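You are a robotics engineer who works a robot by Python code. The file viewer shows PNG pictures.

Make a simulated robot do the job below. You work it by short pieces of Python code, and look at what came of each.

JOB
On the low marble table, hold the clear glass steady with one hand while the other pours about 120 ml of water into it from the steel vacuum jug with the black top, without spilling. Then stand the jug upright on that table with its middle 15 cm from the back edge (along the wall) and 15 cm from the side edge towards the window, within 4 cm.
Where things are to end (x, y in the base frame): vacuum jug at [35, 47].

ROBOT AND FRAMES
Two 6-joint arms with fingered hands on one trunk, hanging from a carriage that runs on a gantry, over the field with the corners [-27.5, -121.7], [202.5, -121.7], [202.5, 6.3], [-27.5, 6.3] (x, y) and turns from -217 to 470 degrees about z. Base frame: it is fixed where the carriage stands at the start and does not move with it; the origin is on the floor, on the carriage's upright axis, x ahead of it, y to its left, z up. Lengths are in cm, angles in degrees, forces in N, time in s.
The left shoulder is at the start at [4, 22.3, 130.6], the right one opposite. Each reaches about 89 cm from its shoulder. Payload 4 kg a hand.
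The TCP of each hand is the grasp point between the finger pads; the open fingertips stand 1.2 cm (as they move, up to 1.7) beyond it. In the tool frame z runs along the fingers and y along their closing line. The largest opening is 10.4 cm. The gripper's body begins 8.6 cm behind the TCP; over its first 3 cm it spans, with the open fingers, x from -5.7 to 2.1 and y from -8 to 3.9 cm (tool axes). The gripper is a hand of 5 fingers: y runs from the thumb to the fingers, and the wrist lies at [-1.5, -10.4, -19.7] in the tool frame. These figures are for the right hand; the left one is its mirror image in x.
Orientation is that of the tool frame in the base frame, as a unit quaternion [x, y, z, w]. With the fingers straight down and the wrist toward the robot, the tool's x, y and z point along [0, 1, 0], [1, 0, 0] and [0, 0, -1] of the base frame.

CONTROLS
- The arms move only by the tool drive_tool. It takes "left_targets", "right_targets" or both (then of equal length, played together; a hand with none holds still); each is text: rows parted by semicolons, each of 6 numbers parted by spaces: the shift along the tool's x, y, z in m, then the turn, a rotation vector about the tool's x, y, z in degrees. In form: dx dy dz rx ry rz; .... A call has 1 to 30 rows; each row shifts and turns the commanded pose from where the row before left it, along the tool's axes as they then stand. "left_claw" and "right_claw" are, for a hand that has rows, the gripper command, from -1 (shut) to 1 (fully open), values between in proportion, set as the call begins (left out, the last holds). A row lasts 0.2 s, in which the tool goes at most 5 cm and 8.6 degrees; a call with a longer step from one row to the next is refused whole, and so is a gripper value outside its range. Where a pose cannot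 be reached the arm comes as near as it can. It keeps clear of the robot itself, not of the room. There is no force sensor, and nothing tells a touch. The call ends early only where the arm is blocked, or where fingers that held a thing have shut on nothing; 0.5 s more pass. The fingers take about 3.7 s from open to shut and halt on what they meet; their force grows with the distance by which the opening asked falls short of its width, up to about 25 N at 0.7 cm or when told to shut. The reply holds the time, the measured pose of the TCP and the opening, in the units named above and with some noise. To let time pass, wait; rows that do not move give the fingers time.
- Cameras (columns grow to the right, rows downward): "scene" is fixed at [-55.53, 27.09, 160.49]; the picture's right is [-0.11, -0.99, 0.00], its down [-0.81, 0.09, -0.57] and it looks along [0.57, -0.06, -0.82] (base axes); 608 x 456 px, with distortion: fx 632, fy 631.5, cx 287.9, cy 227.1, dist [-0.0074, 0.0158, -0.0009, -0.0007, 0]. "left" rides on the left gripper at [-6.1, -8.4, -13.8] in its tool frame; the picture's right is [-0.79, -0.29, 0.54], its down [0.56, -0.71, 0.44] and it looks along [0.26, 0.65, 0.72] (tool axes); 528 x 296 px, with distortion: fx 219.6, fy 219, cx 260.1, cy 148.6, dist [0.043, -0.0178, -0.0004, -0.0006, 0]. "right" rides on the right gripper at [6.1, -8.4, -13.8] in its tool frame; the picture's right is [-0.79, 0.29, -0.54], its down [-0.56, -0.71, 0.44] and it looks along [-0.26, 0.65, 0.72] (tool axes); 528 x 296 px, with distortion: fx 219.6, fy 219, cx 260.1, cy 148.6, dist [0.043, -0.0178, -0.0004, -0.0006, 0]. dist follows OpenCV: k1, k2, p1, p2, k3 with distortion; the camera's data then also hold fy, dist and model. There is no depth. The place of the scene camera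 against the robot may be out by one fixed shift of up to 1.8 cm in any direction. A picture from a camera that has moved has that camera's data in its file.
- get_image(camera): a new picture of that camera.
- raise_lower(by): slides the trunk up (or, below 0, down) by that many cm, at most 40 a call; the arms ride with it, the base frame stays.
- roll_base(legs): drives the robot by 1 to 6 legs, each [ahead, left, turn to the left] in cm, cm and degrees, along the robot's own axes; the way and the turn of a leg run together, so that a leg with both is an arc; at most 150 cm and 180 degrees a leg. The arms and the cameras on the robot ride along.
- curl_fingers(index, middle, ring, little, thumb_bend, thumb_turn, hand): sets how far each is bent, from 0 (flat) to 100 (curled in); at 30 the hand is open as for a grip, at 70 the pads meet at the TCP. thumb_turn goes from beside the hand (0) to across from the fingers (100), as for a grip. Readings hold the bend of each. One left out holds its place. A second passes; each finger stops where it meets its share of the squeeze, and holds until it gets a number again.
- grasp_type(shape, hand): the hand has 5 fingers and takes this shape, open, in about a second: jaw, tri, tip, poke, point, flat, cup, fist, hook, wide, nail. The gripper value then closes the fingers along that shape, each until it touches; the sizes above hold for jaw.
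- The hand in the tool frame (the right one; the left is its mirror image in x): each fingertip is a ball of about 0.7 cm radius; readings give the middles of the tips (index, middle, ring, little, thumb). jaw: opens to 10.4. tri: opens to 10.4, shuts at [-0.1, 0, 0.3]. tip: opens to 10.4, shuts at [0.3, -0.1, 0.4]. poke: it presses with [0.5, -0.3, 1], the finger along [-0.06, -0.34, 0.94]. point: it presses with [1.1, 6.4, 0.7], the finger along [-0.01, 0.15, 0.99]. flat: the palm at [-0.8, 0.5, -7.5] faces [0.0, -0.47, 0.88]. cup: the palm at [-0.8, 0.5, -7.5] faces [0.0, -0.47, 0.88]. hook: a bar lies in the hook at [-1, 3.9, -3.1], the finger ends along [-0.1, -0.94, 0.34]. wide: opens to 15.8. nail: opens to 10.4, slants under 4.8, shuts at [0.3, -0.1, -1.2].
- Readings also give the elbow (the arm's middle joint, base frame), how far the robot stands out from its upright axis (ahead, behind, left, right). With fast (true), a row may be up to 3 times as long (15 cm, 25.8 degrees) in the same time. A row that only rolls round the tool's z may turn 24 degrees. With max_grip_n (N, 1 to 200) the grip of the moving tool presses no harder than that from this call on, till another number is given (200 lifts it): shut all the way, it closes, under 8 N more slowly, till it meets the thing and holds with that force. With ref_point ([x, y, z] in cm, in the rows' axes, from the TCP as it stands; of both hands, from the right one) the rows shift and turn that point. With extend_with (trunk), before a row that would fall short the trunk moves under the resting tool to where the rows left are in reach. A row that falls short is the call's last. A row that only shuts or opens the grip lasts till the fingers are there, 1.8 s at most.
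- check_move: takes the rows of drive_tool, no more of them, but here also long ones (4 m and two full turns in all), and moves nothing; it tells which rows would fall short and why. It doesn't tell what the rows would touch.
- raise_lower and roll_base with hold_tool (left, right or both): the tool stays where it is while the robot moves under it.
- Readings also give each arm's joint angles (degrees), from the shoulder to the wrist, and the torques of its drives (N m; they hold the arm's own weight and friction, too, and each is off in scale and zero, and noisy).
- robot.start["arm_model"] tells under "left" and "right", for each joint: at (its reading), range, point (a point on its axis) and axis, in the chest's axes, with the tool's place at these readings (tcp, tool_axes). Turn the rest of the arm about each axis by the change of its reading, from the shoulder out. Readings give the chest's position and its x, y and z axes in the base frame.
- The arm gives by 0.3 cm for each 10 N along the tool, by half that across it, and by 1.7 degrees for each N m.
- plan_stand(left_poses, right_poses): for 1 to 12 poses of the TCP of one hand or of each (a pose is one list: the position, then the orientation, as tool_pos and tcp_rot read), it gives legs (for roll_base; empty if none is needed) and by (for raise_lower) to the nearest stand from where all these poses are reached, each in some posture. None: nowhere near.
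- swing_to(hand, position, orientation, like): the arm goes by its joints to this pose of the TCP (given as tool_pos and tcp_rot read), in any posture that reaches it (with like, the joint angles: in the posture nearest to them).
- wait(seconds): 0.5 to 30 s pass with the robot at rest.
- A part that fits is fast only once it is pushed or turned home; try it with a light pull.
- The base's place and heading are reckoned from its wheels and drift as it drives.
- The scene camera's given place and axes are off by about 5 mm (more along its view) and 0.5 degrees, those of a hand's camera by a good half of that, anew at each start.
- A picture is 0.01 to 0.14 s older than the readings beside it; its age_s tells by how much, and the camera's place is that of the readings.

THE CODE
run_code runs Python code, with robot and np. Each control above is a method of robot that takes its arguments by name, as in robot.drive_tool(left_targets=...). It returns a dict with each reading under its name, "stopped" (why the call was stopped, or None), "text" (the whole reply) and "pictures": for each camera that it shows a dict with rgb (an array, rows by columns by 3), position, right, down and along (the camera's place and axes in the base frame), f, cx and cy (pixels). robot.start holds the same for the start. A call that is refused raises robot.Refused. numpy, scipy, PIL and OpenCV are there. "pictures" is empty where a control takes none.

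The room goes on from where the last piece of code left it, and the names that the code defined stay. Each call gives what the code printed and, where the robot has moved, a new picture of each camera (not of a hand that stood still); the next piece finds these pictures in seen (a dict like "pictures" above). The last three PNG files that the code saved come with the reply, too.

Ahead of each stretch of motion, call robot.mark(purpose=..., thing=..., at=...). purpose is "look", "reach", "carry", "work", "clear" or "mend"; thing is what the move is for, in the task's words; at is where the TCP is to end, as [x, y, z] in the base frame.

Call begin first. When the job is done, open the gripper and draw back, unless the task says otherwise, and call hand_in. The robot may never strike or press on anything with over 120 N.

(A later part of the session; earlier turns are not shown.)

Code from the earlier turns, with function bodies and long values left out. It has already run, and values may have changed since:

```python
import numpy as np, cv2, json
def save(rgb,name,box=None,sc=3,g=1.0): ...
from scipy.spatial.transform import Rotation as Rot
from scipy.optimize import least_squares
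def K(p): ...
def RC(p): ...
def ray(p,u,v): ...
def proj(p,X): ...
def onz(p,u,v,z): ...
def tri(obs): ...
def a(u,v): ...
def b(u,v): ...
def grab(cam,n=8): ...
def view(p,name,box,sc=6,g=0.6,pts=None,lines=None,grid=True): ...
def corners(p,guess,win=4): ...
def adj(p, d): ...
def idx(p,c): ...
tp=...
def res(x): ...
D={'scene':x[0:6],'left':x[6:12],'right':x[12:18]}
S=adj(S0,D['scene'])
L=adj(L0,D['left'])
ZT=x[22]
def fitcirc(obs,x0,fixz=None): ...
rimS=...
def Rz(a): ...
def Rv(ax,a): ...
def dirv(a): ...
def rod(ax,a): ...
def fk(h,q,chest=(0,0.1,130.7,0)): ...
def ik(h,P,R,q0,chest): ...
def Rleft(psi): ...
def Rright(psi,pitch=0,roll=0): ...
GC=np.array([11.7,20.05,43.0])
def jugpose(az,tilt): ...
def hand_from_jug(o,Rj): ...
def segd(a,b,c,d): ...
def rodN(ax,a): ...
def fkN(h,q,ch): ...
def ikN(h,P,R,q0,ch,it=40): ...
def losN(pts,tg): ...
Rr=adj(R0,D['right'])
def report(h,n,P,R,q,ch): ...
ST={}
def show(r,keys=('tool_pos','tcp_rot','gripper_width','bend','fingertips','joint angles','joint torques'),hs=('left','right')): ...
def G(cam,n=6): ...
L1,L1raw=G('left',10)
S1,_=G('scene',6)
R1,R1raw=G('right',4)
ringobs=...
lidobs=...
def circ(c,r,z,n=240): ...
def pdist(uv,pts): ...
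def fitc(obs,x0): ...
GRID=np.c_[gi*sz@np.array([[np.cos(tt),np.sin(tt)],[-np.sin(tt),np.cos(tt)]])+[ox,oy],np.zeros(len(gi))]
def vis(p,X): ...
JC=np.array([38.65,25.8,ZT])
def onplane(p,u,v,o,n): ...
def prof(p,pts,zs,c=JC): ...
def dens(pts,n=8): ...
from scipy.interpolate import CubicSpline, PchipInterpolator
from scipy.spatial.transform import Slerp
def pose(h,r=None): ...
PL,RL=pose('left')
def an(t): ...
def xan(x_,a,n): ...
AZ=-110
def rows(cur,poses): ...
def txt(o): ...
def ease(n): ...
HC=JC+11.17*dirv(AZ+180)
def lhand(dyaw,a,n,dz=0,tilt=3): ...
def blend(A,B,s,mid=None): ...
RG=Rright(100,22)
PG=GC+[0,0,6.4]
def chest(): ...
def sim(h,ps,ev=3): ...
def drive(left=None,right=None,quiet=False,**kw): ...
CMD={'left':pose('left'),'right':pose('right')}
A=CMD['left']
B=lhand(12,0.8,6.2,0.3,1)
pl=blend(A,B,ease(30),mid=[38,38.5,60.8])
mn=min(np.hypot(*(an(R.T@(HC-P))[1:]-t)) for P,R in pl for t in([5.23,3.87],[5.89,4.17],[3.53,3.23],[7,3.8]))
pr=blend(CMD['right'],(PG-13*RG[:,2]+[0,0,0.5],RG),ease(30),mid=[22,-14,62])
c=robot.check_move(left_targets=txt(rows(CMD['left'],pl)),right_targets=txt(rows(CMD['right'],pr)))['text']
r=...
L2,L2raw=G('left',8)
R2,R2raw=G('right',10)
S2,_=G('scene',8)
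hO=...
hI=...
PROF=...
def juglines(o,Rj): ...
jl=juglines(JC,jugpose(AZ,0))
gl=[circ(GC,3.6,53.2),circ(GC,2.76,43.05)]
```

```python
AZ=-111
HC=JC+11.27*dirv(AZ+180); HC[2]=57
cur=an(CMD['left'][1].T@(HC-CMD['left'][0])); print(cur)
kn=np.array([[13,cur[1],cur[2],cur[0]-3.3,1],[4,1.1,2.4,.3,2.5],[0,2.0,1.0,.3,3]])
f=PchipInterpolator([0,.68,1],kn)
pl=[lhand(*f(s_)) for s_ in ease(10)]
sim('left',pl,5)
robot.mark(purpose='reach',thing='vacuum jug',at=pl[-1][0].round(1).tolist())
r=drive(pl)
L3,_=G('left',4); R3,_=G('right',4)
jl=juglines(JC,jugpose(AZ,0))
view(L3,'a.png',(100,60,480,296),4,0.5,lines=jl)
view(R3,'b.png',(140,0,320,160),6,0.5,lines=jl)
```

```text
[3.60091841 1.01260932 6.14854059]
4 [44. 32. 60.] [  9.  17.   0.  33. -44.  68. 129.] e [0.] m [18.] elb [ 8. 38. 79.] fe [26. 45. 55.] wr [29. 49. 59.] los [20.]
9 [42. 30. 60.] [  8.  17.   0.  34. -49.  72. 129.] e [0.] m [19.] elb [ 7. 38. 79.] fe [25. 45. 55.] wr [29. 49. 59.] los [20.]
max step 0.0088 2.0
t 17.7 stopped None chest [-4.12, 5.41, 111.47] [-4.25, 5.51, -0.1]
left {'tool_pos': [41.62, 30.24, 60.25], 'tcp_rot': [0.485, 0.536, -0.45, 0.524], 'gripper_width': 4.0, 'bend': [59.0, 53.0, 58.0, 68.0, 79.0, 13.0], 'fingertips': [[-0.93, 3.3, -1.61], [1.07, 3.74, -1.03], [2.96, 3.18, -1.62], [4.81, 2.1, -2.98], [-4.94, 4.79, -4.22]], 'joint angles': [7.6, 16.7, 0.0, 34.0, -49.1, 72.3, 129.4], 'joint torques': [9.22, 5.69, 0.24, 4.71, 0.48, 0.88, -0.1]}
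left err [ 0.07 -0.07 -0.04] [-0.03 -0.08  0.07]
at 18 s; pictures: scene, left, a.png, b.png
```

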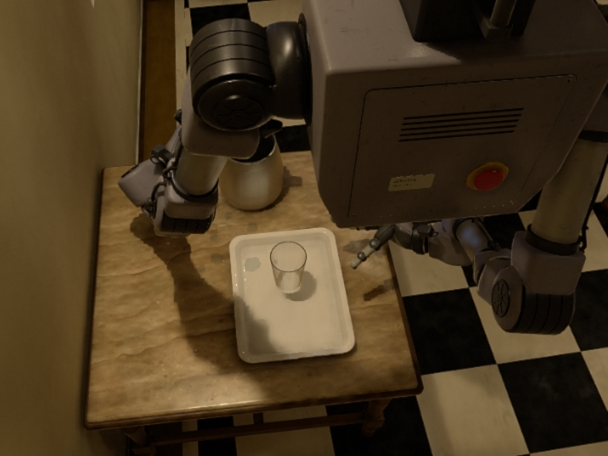

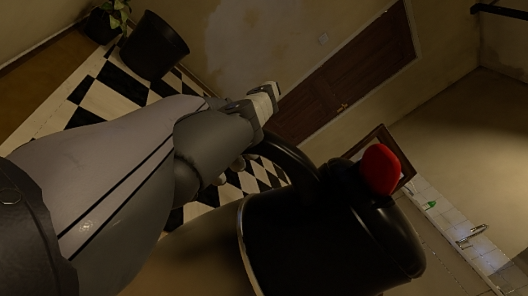

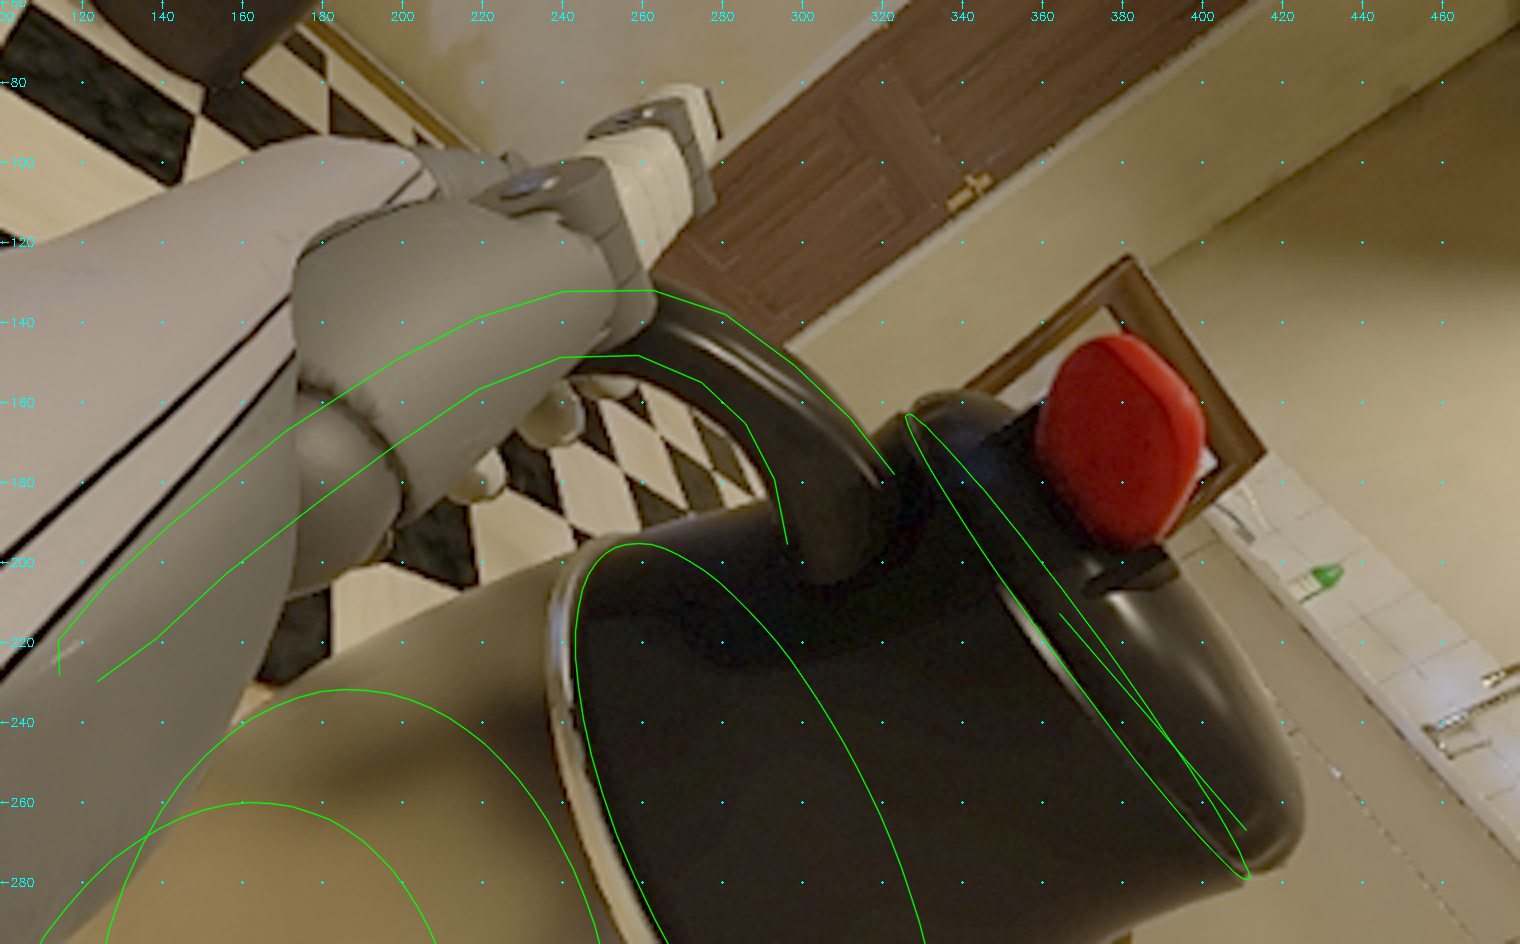

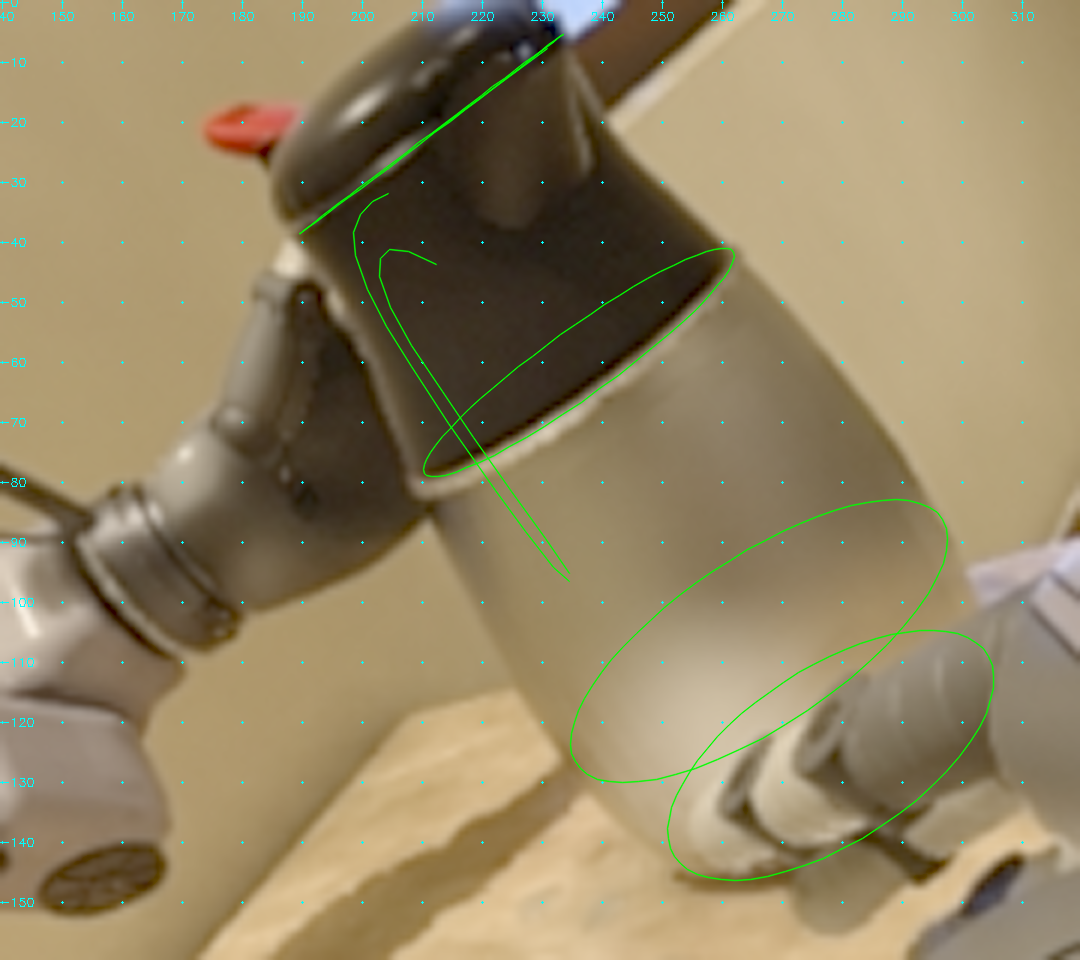

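```python
tq0=ST['left_joint torques']
r=drive([CMD['left']]*2,left_claw=-1)
print([an(t).round(1).tolist() for t in r['left_fingertips']])
L4,_=G('left',4); R4,_=G('right',4)
view(L4,'a.png',(100,60,480,296),4,0.5,lines=jl)
view(R4,'b.png',(140,0,320,160),6,0.5,lines=jl)
```

```text
t 20.0 stopped None chest [-4.07, 5.39, 111.47] [-4.25, 5.51, -0.1]
left {'tool_pos': [41.72, 30.23, 60.25], 'tcp_rot': [0.486, 0.535, -0.451, 0.524], 'gripper_width': 1.2, 'bend': [90.0, 93.0, 86.0, 77.0, 82.0, 13.0], 'fingertips': [[-0.77, 0.41, -4.53], [1.02, 0.3, -4.92], [2.65, 0.26, -4.4], [4.49, 0.89, -4.01], [-3.97, 5.18, -4.39]], 'joint angles': [7.9, 16.7, 0.0, 33.5, -49.2, 72.6, 129.3], 'joint torques': [8.74, 6.33, 0.23, 4.87, 0.77, 1.18, 0.09]}
left err [ 0.17 -0.08 -0.04] [-0.08 -0.13 -0.11]
[[-0.8, 1.3, 2.7], [1.0, 1.0, 2.4], [2.6, 1.2, 2.8], [4.5, 2.0, 2.9], [-4.0, 5.6, 0.5]]
at 20 s; pictures: scene, left, a.png, b.png
```

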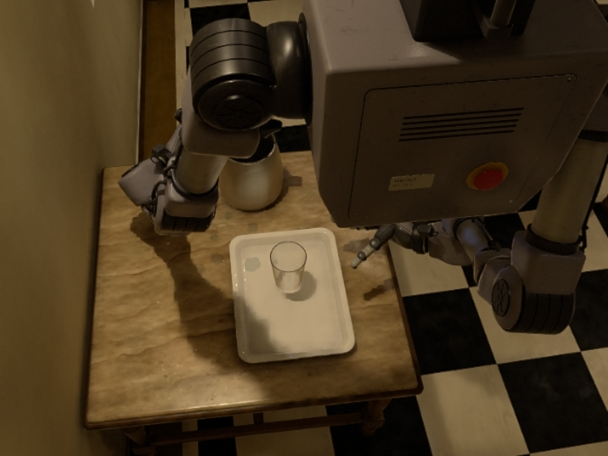

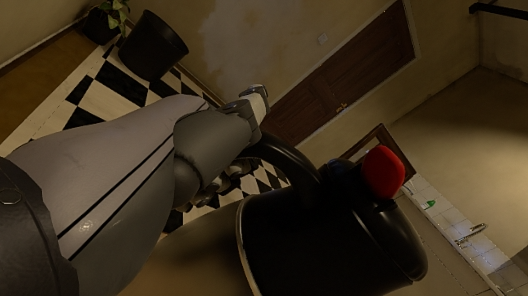

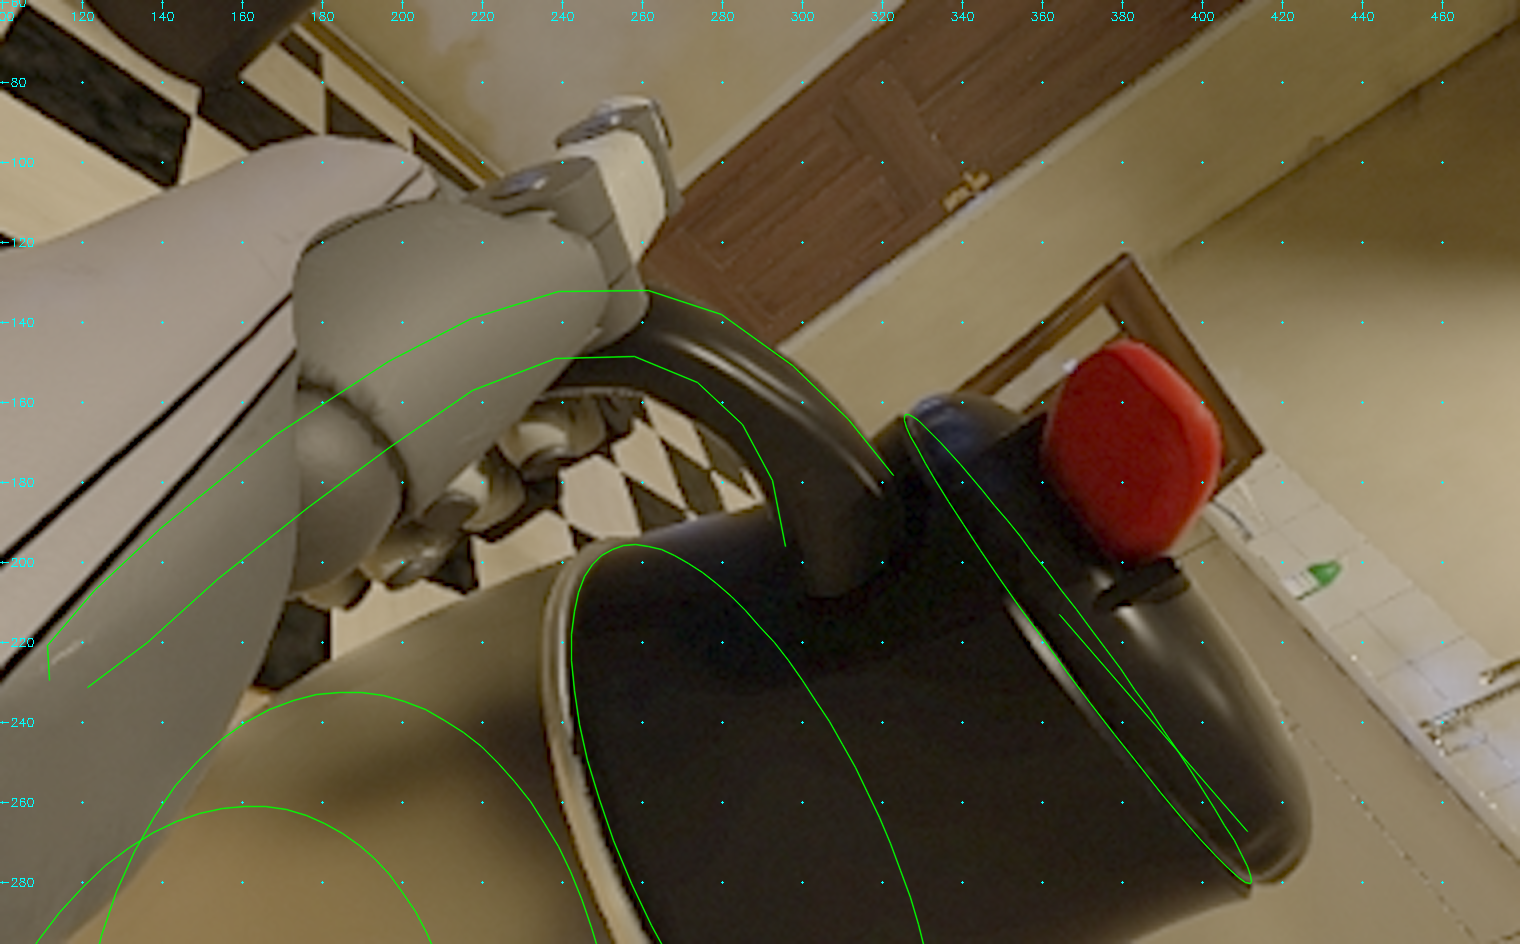

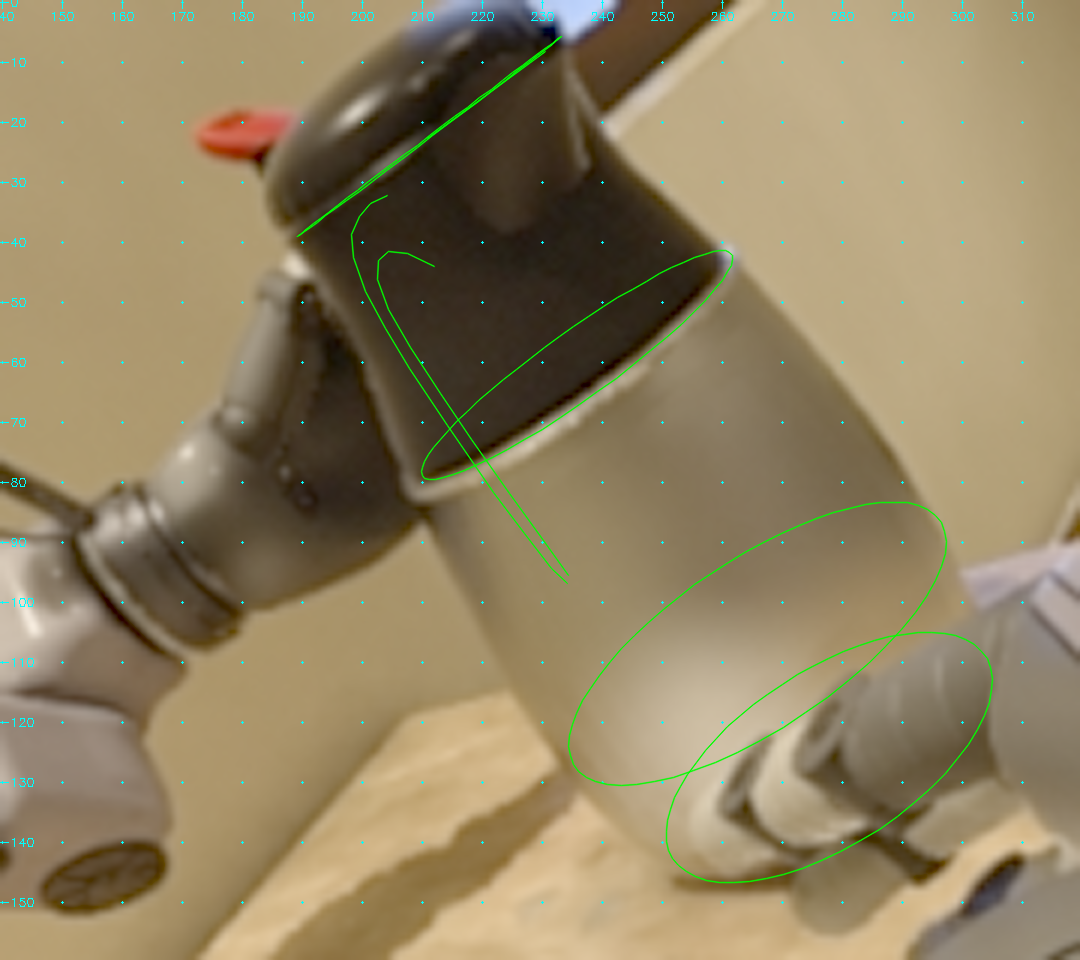

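```python
tq1=ST['left_joint torques']; Pg4,Rg4=pose('left')
robot.mark(purpose='carry',thing='vacuum jug',at=(CMD['left'][0]+[0,0,5]).round(1).tolist())
z0=ST['chest position'][2]
r=robot.raise_lower(by=5); show(r)
dz=ST['chest position'][2]-z0
for h in CMD: CMD[h]=(CMD[h][0]+[0,0,dz],CMD[h][1])
P,R=pose('left'); print((P-CMD['left'][0]).round(2),np.degrees(Rot.from_matrix(R@CMD['left'][1].T).as_rotvec()).round(2))
print([an(t).round(1).tolist() for t in r['left_fingertips']])
L5,_=G('left',6); R5,_=G('right',6); S5,_=G('scene',6)
Rj=R@Rg4.T@jugpose(AZ,0); o=P+R@Rg4.T@(JC-Pg4); jl=juglines(o,Rj)
view(L5,'a.png',(100,60,480,296),4,0.5,lines=jl)
view(R5,'b.png',(140,0,320,160),6,0.5,lines=jl)
```

```text
t 21.2 stopped None chest [-4.07, 5.48, 116.48] [-4.25, 5.51, -0.1]
left {'tool_pos': [41.45, 30.22, 65.31], 'tcp_rot': [0.488, 0.535, -0.448, 0.525], 'gripper_width': 0.83, 'bend': [91.0, 98.0, 91.0, 80.0, 81.0, 14.0], 'fingertips': [[-0.69, -0.15, -4.52], [0.91, 0.11, -5.4], [2.7, -0.06, -5.07], [4.49, 0.62, -4.32], [-3.91, 5.31, -4.3]], 'joint angles': [7.7, 16.7, 0.0, 33.8, -49.0, 72.5, 128.8], 'joint torques': [13.32, 5.85, 0.22, 8.63, 2.65, 2.92, 1.0]}
right {'tool_pos': [13.49, 8.22, 59.48], 'tcp_rot': [0.534, 0.637, 0.36, -0.425], 'gripper_width': 10.37, 'bend': [30.0, 30.0, 30.0, 30.0, 30.0, 98.0], 'fingertips': [[1.05, 5.79, 0.3], [-0.95, 5.91, 0.46], [-3.15, 5.87, 0.0], [-5.44, 5.52, -1.77], [-0.05, -5.85, 0.18]], 'joint angles': [-35.8, -9.7, 0.0, 100.6, 75.7, -58.4, -33.5], 'joint torques': [-3.64, -4.45, 0.39, 6.68, 0.67, -0.43, -0.04]}
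[-0.1  -0.09  0.01] [ 0.16 -0.46  0.  ]
[[-0.7, 0.8, 2.9], [0.9, 0.6, 2.0], [2.7, 0.7, 2.4], [4.5, 1.6, 2.7], [-3.9, 5.7, 0.6]]
at 21 s; pictures: scene, right, left, a.png, b.png
```

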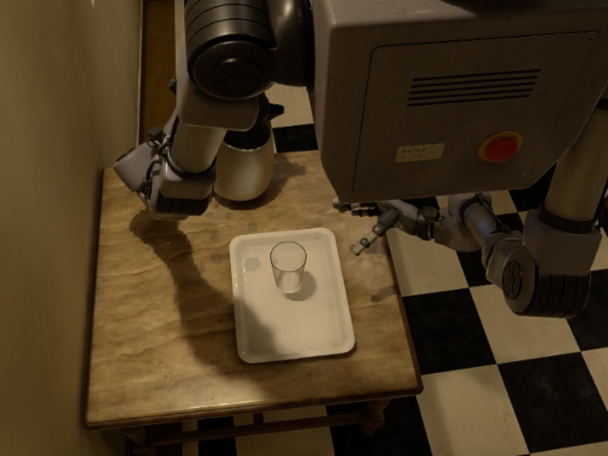

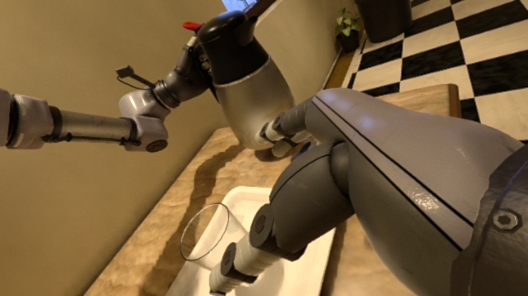

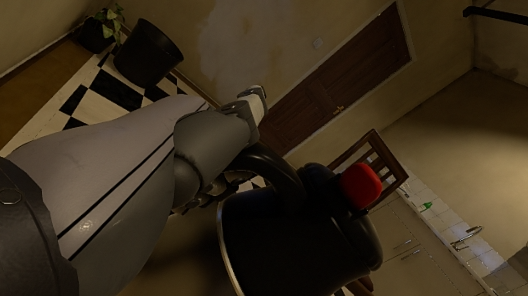

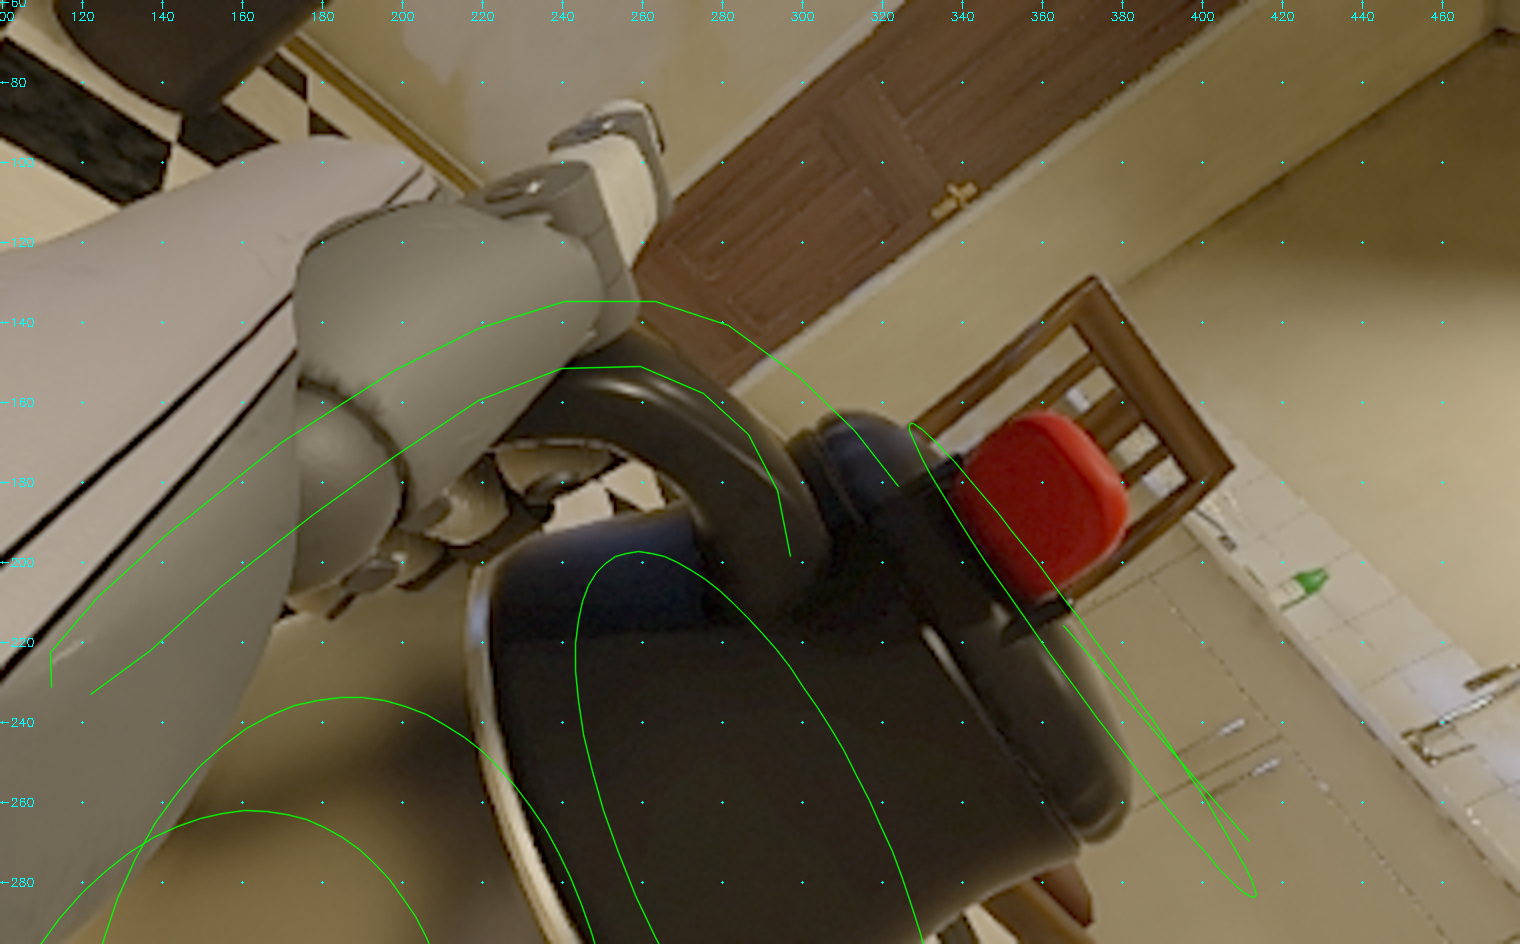

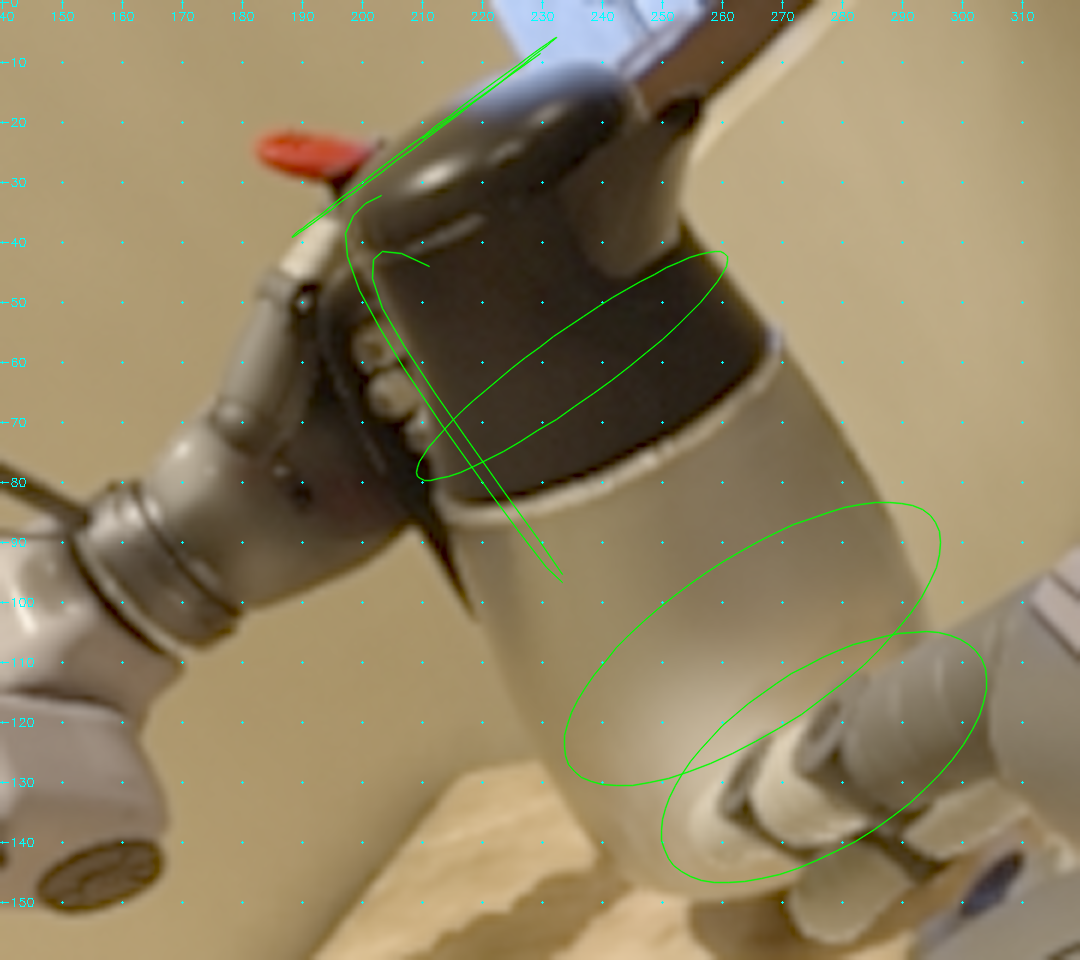

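```python
from scipy.ndimage import map_coordinates, gaussian_filter
def redc(p):
    im=p['rgbf']; m=((im[...,0]>2.6*im[...,1])&(im[...,0]>35)&(im[...,0]>2.6*im[...,2])).astype(np.uint8)
    n,lab,st,c=cv2.connectedComponentsWithStats(m)
    if n<2: return None
    sc=[im[...,0][lab==i].sum()-2.6*im[...,1][lab==i].sum() for i in range(1,n)]
    i=1+int(np.argmax(sc)); return c[i].round(1),st[i,4]
for n_,p in dict(L=L,L1=L1,L2=L2,L3=L3,R2=R2,L4=L4,L5=L5,R5=R5).items(): print(n_,redc(p))
print(tri([(p,*redc(p)[0]) for p in(L,L1,L2,L3)]))
view(L3,'a.png',(200,120,440,296),6,0.35)
view(L5,'b.png',(180,120,420,296),6,0.35)
view(S5,'c.png',(190,80,310,215),7,0.5)
```

```text
L (array([324.4, 139.6]), np.int32(261))
L1 (array([361.5, 227.4]), np.int32(226))
L2 (array([442.2, 260.2]), np.int32(1800))
L3 (array([383.1, 166.3]), np.int32(1324))
R2 (array([180.8,  21.2]), np.int32(89))
L4 (array([386.7, 169.1]), np.int32(1371))
L5 (array([363.4, 183.6]), np.int32(1166))
R5 (array([191.4,  25.5]), np.int32(107))
(array([38.3 , 30.6 , 67.82]), [0.16, 0.09, 0.17, 0.14])
at 21 s; pictures: a.png, b.png, c.png
```

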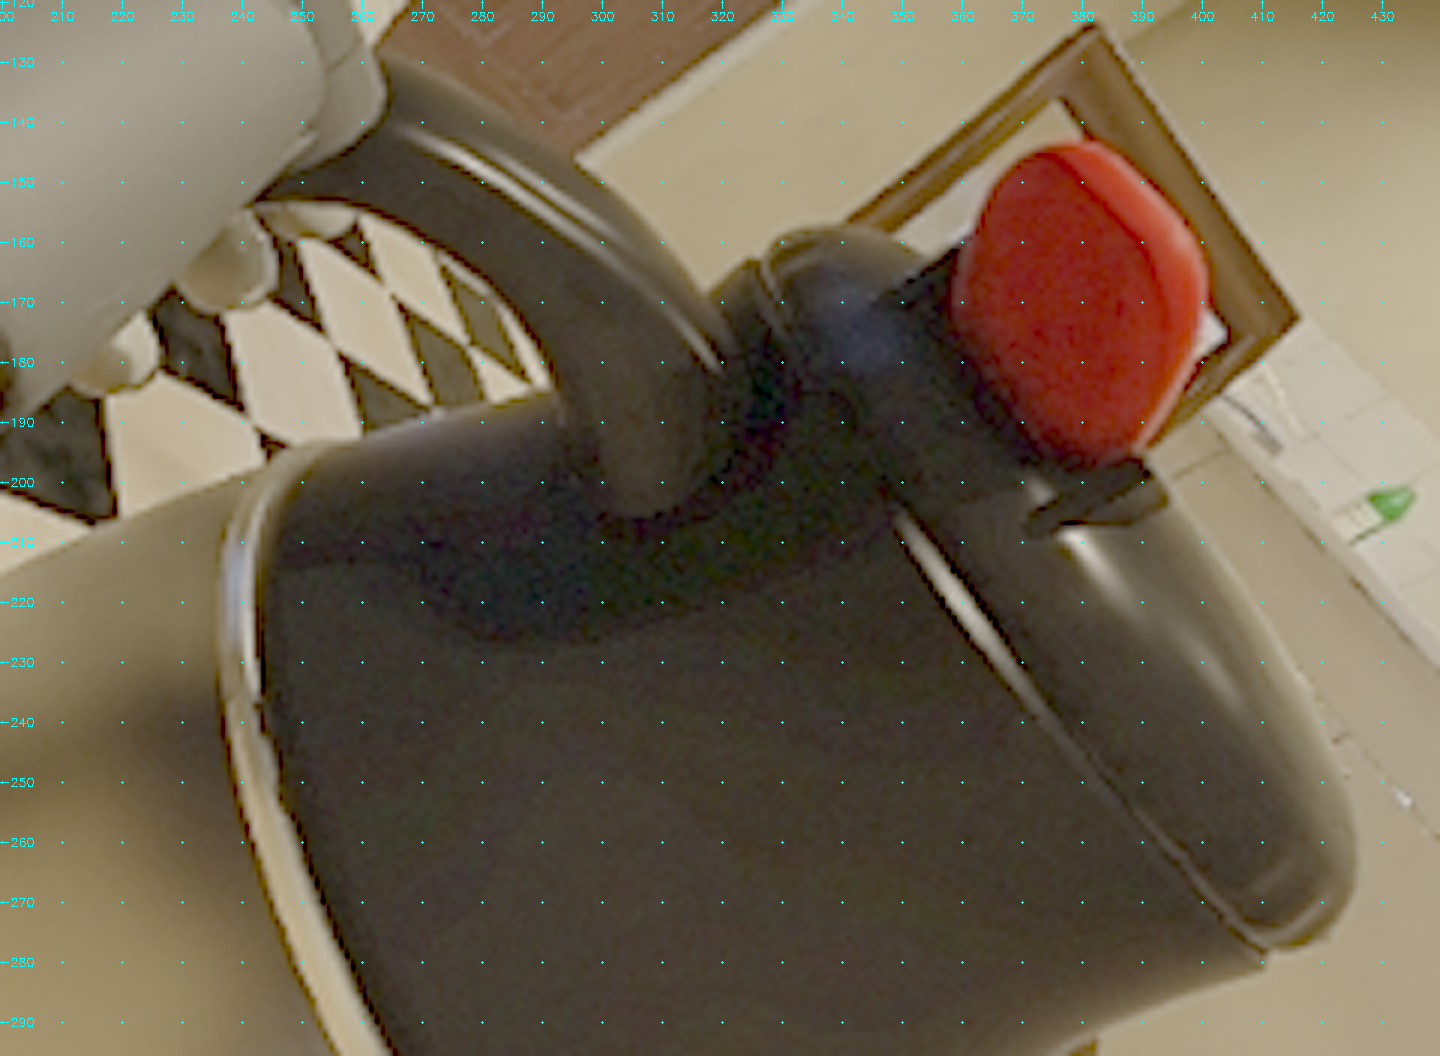

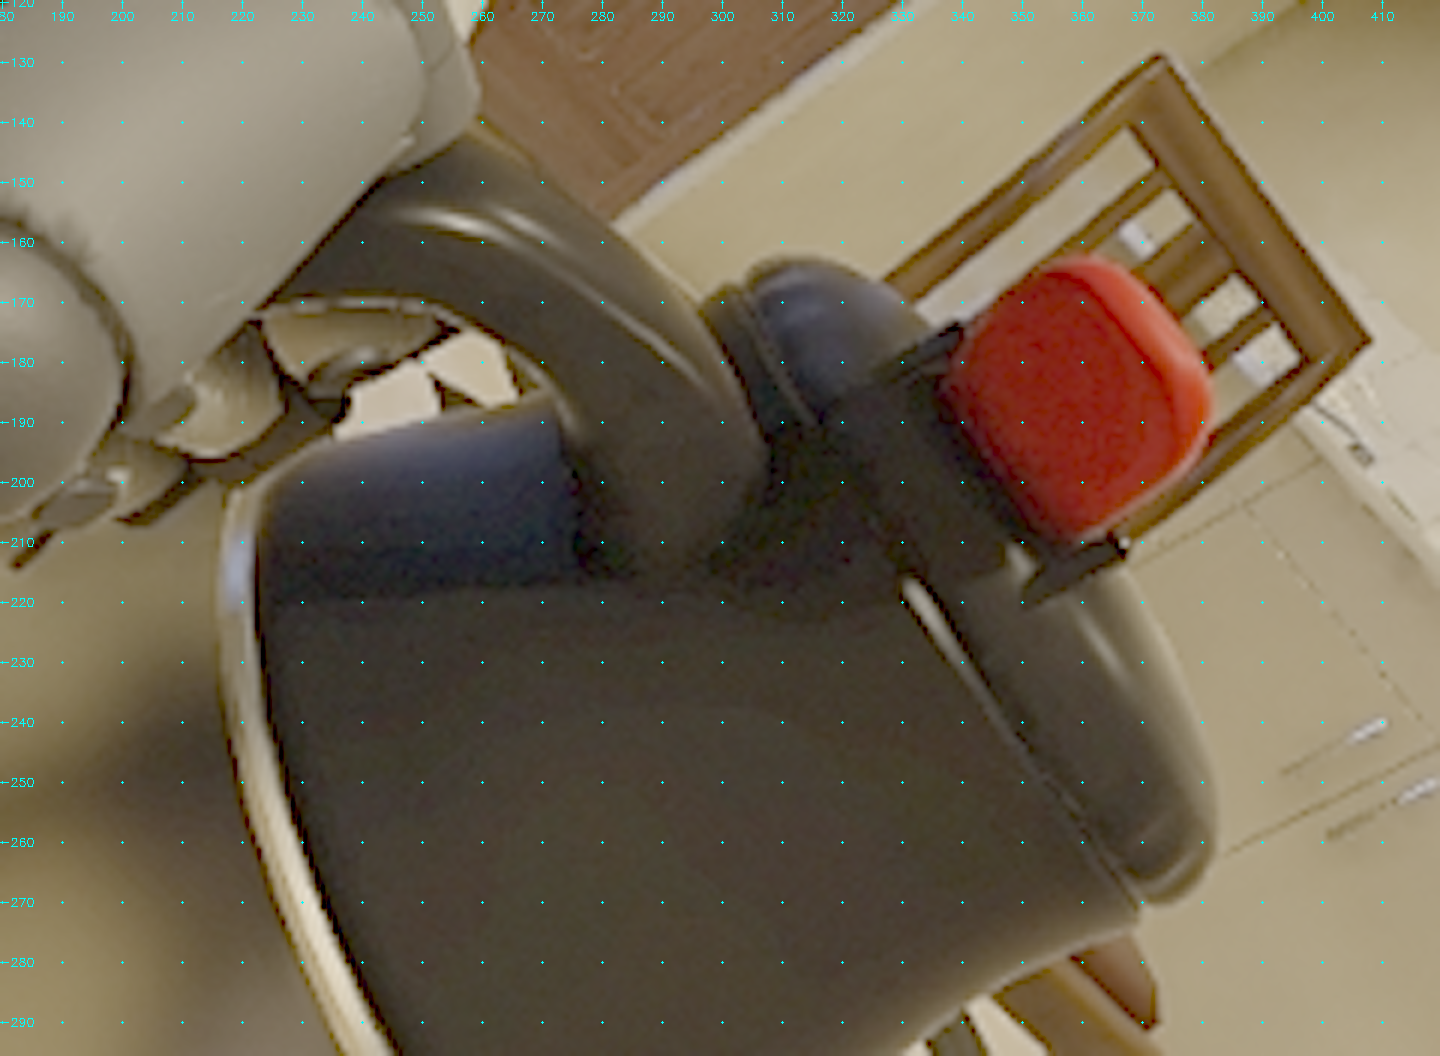

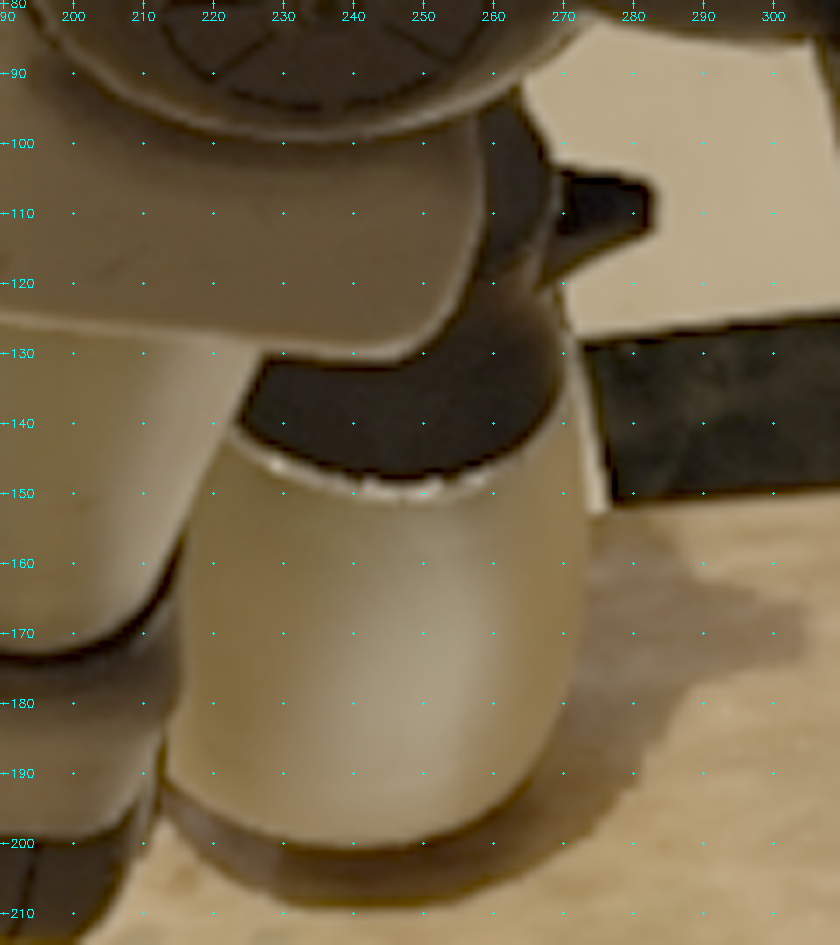

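```python
# refine: extra camera corrections + jug model from the resting views
views=dict(S=(S,'scene'),L=(L,'left'),L1=(L1,'left'),L2=(L2,'left'),L3=(L3,'left'),R2=(R2,'right'),R1=(R1,'right'),R0=(Rr,'right'))
ringO={'S':ringobs[0][1],'L':ringobs[1][1],'L1':ringobs[2][1],'L3':[(250,198),(245.5,206),(242.5,220),(243,236),(246,251),(251.5,267),(258,282),(265,294)],'R2':[(211,79.3),(217,78.3),(226,74.3),(236,68.3),(246,61),(255,53),(260.5,46)],'L2':[(286,260),(282.5,268),(281.5,280),(281.5,293)]}
seamO={'L3':[(326,163),(329,172),(349.5,203),(359,216.5),(371,234.5),(384,250.5),(399,266.5),(410.5,278.5)],'L1':[(343,235.5),(345,245),(350,256),(356,269),(363,281),(371,293)],'L':lidobs[1][1][:6],'R2':[(188.5,38.5),(199,31.5),(208,24.5)]}
redO={k:redc(views[k][0])[0] for k in('L','L1','L2','L3')}; redO['S']=np.array([222.5,113.5])
redO['L3']=np.array([379.7,170.5]); redO['L2']=np.array([439,262])
rimO={'S':rimS,'L':[(515.3,291),(516.5,284),(520.5,278),(526,274.2)],'R2':[(148.3,231),(151,238.5),(157,239.3),(167,235.7),(180,226.5),(190,216),(198,203),(202,190),(200.5,183.5),(194,180.7),(185,182.7),(176,188.5),(158,206.5),(150.5,220)]}
FC={}
for k,(p,c) in views.items():
    X=vis(p,GRID); uv=proj(p,X); H,W=p['rgb'].shape[:2]; g=cv2.cvtColor(p['rgbf'].astype(np.float32),cv2.COLOR_RGB2GRAY); o=[]
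    for Xi,u in zip(X,uv):
        if not(8<u[0]<W-8 and 8<u[1]<H-8): continue
        q=proj(p,[Xi+4.5*dirv(a+2.4) for a in(45,135,225,315)]); v=map_coordinates(g,[q[:,1],q[:,0]],order=1)+1
        if min(v[0],v[2])>2.5*max(v[1],v[3]) or min(v[1],v[3])>2.5*max(v[0],v[2]):
            cc=corners(p,[u],3)[0]
            if np.linalg.norm(cc-u)<2.5: o.append((Xi,cc))
    FC[k]=o; print(k,len(o),end='; ')
def res2(y):
    E={'scene':y[0:6],'left':y[6:12],'right':y[12:18]}; r=[]
    V={k:adj(p,E[c]+(y[39+6*i:45+6*i] if c!='scene' else 0)) for i,(k,(p,c)) in enumerate(views.items())}
    for k,pts in ringO.items(): r+=list(pdist(proj(V[k],circ(y[18:20],y[20],y[21])),pts)/.6)
    for k,pts in seamO.items(): r+=list(pdist(proj(V[k],circ(y[18:20],y[22],y[23])),pts)/.8)
    for k,pts in rimO.items(): r+=list(pdist(proj(V[k],circ(y[27:29],y[29],y[30])),pts)/.4)
    for k,u in redO.items(): r+=list((proj(V[k],y[24:27])[0]-u)/1.0)
    for k,o in FC.items():
        if o:
            X=np.array([a for a,b in o]); X=(X-[100,0,0])@Rz(y[33]).T*(1+y[34]/100)+[100+y[31],y[32],0]
            r+=list(((proj(V[k],X)-np.array([b for a,b in o]))/.3).ravel())
    for u,v in tp: r+=list((onz(V['S'],*u,y[35])-onz(V['L'],*v,y[35]))[:2]/.12)
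    for c,(a,b) in dict(scene=(1,.4),left=(.25,.25),right=(.25,.25)).items(): r+=list((E[c]+D[c])/np.r_[[a]*3,[b]*3])
    r+=list(y[39:]/np.tile([.06]*3+[.1]*3,len(views)))+list(y[36:39])
    return np.array(r)
y0=np.r_[np.zeros(18),38.65,25.8,5.66,58.4,4.45,65.2,38.3,30.6,67.8,11.7,20.05,3.6,53.3,0,0,0,0,ZT,0,0,0,np.zeros(6*len(views))]
s2=least_squares(res2,y0,loss='soft_l1',max_nfev=30); y=s2.x
print(); print(y[:18].reshape(3,6).round(2),y[18:36].round(2),np.sqrt((s2.fun**2).mean())); print(y[39:].reshape(-1,6).round(2))
```

```text
S 19; L 15; L1 6; L2 12; L3 6; R2 6; R1 33; R0 32; 
[[ 0.03 -0.11 -0.21 -0.    0.02 -0.01]
 [-0.09 -0.1  -0.1  -0.    0.11 -0.04]
 [ 0.12 -0.02 -0.1   0.01  0.06  0.05]] [38.88 25.75  5.73 58.21  4.55 65.27 38.38 30.56 67.73 11.71 20.01  3.62 53.43  0.2  -0.17 -0.02  0.15 42.82] 0.7566480212235662
[[ 0.   -0.    0.    0.    0.   -0.  ]
 [-0.   -0.   -0.01 -0.01 -0.05 -0.01]
 [-0.   -0.01  0.01  0.02 -0.09  0.03]
 [ 0.05  0.07 -0.03 -0.02  0.1   0.02]
 [-0.05 -0.05  0.02 -0.01  0.05 -0.06]
 [ 0.01  0.01 -0.01 -0.02  0.04  0.01]
 [-0.   -0.   -0.02  0.04 -0.03 -0.01]
 [-0.    0.    0.02 -0.01  0.02 -0.03]]
at 21 s; pictures: none, as the robot has not moved
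```

```python
E={'scene':y[0:6],'left':y[6:12],'right':y[12:18]}
for c in D: D[c]=D[c]+E[c]
S,S1,S2,S5=[adj(p,E['scene']) for p in(S,S1,S2,S5)]
L,L1,L2,L3,L4,L5=[adj(p,E['left']) for p in(L,L1,L2,L3,L4,L5)]
R1,R2,R5=[adj(p,E['right']) for p in(R1,R2,R5)]
ZT=42.82; JC=np.array([38.88,25.75,ZT]); GC=np.array([11.71,20.01,43.2]); ZR=53.43
X,e=tri([(S,281.7,125),(L,409.8,111),(R2,228,6)]); print('tip',X,e,np.degrees(np.arctan2(*(X-JC)[1::-1])),np.linalg.norm((X-JC)[:2]))
X2,e=tri([(S,201,158),(L,318,177),(L1,231,237),(L2,158,280)]); print('hend',X2,e,np.degrees(np.arctan2(*(X2-JC)[1::-1])))
AZ=-109.5
RED=Rz(-AZ)@(y[24:27]-JC); LIP=np.array([7.5,0,X[2]-ZT]); print(RED,LIP)
RING=circ([0,0],5.73,15.39); SEAM=circ([0,0],4.55,22.45)
zs=np.arange(43,65,1.)
p1=prof(R2,dens([(189,39),(197,52),(203,66),(210,83),(220,105),(230,122),(242,136),(255,146),(266,147)]),zs,JC)
p2=prof(R2,dens([(241,20),(250,30),(262,42),(277,57),(290,74),(301,93)]),zs,JC)
p3=prof(L3,dens([(160,237),(180,224),(200,215.5),(240,200),(260,192.5),(291,185.5),(317,170),(326,163)]),zs,JC)
print(np.c_[zs-ZT,p1,p2,p3].T.round(2))
PROF=np.array([[0,6.6],[.4,6.9],[1.2,7.15],[3.2,7.38],[5.2,7.45],[8.2,7.3],[10.2,7.0],[12.2,6.6],[14.2,6.1],[15.39,5.75],[17.2,5.2],[19.2,4.68],[21,4.48],[22.45,4.55]])
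PZ=np.linspace(0,22.45,120); PR=np.interp(PZ,PROF[:,0],PROF[:,1])
def silres(p,pts,o,Rj):
    r=[]
    for u,v in pts:
        c,d=ray(p,u,v); c=Rj.T@(c-o); d=Rj.T@d
        t0=-(c[:2]@d[:2])/(d[:2]@d[:2]); t=t0+np.linspace(-14,14,281); Q=c+t[:,None]*d
        rr=np.hypot(Q[:,0],Q[:,1])-np.interp(Q[:,2],PZ,PR); rr=np.maximum(rr,-Q[:,2]); i=np.argmin(rr); r.append(rr[i]*p['f']/t[i])
    return np.array(r)
def fitjug(obs,o0,R0_,prior=(3,20)):
    def un(x): 
        Rj=R0_@Rot.from_rotvec(np.radians(x[3:])).as_matrix(); return o0+R0_@[0,0,18]+x[:3]-Rj@[0,0,18],Rj
    def f(x,sp=False):
        o,Rj=un(x); r=[]
        for p,kind,pts in obs:
            if kind=='ring': r.append(pdist(proj(p,RING@Rj.T+o),pts))
            elif kind=='seam': r.append(pdist(proj(p,SEAM@Rj.T+o),pts))
            elif kind=='red': r.append(proj(p,Rj@RED+o)[0]-pts)
            elif kind=='lip': r.append(proj(p,Rj@LIP+o)[0]-pts)
            elif kind=='sil': r.append(silres(p,pts,o,Rj))
        return r if sp else np.r_[np.concatenate(r),x[:3]/prior[0],x[3:]/prior[1]]
    s=least_squares(f,np.zeros(6),loss='soft_l1',diff_step=None,x_scale=[1,1,1,5,5,5]); print([float(np.abs(a).max().round(1)) for a in f(s.x,True)])
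    return un(s.x)
def juglines(o,Rj):
    ls=[np.c_[-h[:,0],0*h[:,0],h[:,1]-.15] for h in(hO,hI)]+[circ([0,0],6.7,0,60),circ([0,0],7.45,5,60),RING,SEAM,np.array([[0,0,22.45],LIP])]
    return [l@Rj.T+o for l in ls]
def descr(o,Rj):
    e=Rot.from_matrix(Rj).as_euler('ZXY',degrees=True); low=(circ([0,0],6.7,0,60)@Rj.T+o)[:,2].min()
    print('jug o',o.round(2),'az,roll,tilt',e.round(1),'lip',(o+Rj@LIP).round(2),'lowest',low.round(2))
obs5=[(L5,'ring',[(231,196.5),(225,203),(222.3,214),(223,230),(226,246),(231,263),(238,280),(246,295)]),(L5,'seam',[(302,167),(306,177),(313,190),(331,216.5),(340,230),(350,244),(360,257),(369.5,270.5)]),(L5,'red',np.array([360,186])),
(L5,'sil',[(238,193),(255,189.5),(271,186),(367,273.5),(355,279),(343,286),(332,293)]),
(R5,'ring',[(213,82),(221,84),(232,81.7),(244,76.3),(256,69),(265,61)]),(R5,'red',np.array([192,25.5])),(R5,'lip',np.array([253.5,18.5])),(R5,'sil',[(221,108),(229,127),(240,142),(250,148.5),(271,57),(282,74),(290,89),(294,100)]),
(S5,'ring',[(224,141),(232,145.5),(246,148),(258,146),(266,141),(270,133)]),(S5,'lip',np.array([283,109])),(S5,'sil',[(213.5,191),(222,197),(240,200.5),(255,198),(265,191),(270.5,179),(273,165)])]
P,R=pose('left')
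o5,Rj5=fitjug(obs5,JC+[0,0,4],jugpose(AZ+12,8)); descr(o5,Rj5)
o5b,Rj5b=fitjug(obs5[:4],o5,Rj5); descr(o5b,Rj5b)
JH=(R.T@(o5-P),R.T@Rj5)
print('handle in hand',[an(JH[0]+JH[1]@np.array([-r_,0,z_])).round(1).tolist() for r_,z_ in[(7,21.1),(9.3,20.4),(10.2,19.4),(10.7,18.1),(11,16.4),(11.17,14.2),(11.2,11.6),(11.1,8)]])
view(R5,'a.png',(160,0,320,160),6,0.5,lines=juglines(o5,Rj5))
q=np.array(ST['left_joint angles']); _,_,pts,axs=fkN('left',q[None],np.array([chest()]))
com=o5+Rj5@[0,0,8]; per=np.array([axs[0,i]@np.cross((com-pts[0,i])/100,[0,0,9.81]) for i in range(7)])
print(per.round(2),(np.array(ST['left_joint torques'])-tq0).round(2))
```

```text
tip [35.93 18.73 65.61] [0.13, 0.08, 0.06] -112.79350553022431 7.614650353102236
hend [42.32 36.51 50.46] [0.13, 0.08, 0.18, 0.12] 72.27078656410345
[-4.37023559 -2.07806716 24.91449888] [ 7.5   0.   22.79]
[[ 0.18  1.18  2.18  3.18  4.18  5.18  6.18  7.18  8.18  9.18 10.18 11.18 12.18 13.18 14.18 15.18 16.18 17.18 18.18 19.18 20.18 21.18]
 [ 6.99  7.23  7.46  7.62  7.68  7.7   7.74  7.69  7.59  7.47  7.32  7.11  6.99  6.64  6.44  6.23  5.88  5.65  5.35  5.1   4.81  4.71]
 [10.39  9.04  8.07  7.64  7.6   7.56  7.52  7.46  7.4   7.23  7.04  6.89  6.69  6.43  6.18  5.93  5.47  5.34  4.93  4.74  4.53 18.55]
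 [ 9.22  8.74  8.34  8.02  7.81  7.71  7.65  7.59  7.41  7.21  6.98  6.76  6.51  6.3   6.05  5.81  5.56  5.19  4.81  4.56  4.46  4.38]]
[0.6, 1.8, 0.7, 2.0, 1.4, 0.6, 2.6, 1.4, 0.8, 1.9, 1.5]
jug o [38.89 28.54 46.05] az,roll,tilt [-96.5  -3.8   7.7] lip [39.13 17.96 67.58] lowest 45.05
[0.3, 1.4, 0.9, 1.4]
jug o [39.25 28.11 46.04] az,roll,tilt [-96.1  -2.7   6.7] lip [39.21 17.95 67.77] lowest 45.19
handle in hand [[-2.4, 1.7, 4.9], [-1.9, 1.1, 2.6], [-1.0, 0.8, 1.7], [0.3, 0.5, 1.1], [1.9, 0.2, 0.7], [4.1, -0.0, 0.4], [6.7, -0.3, 0.3], [10.3, -0.6, 0.2]]
[ 3.86 -0.03  0.    2.96  1.49  1.65  0.71] [ 4.1   0.16 -0.02  3.92  2.17  2.04  1.1 ]
at 21 s; pictures: a.png
```

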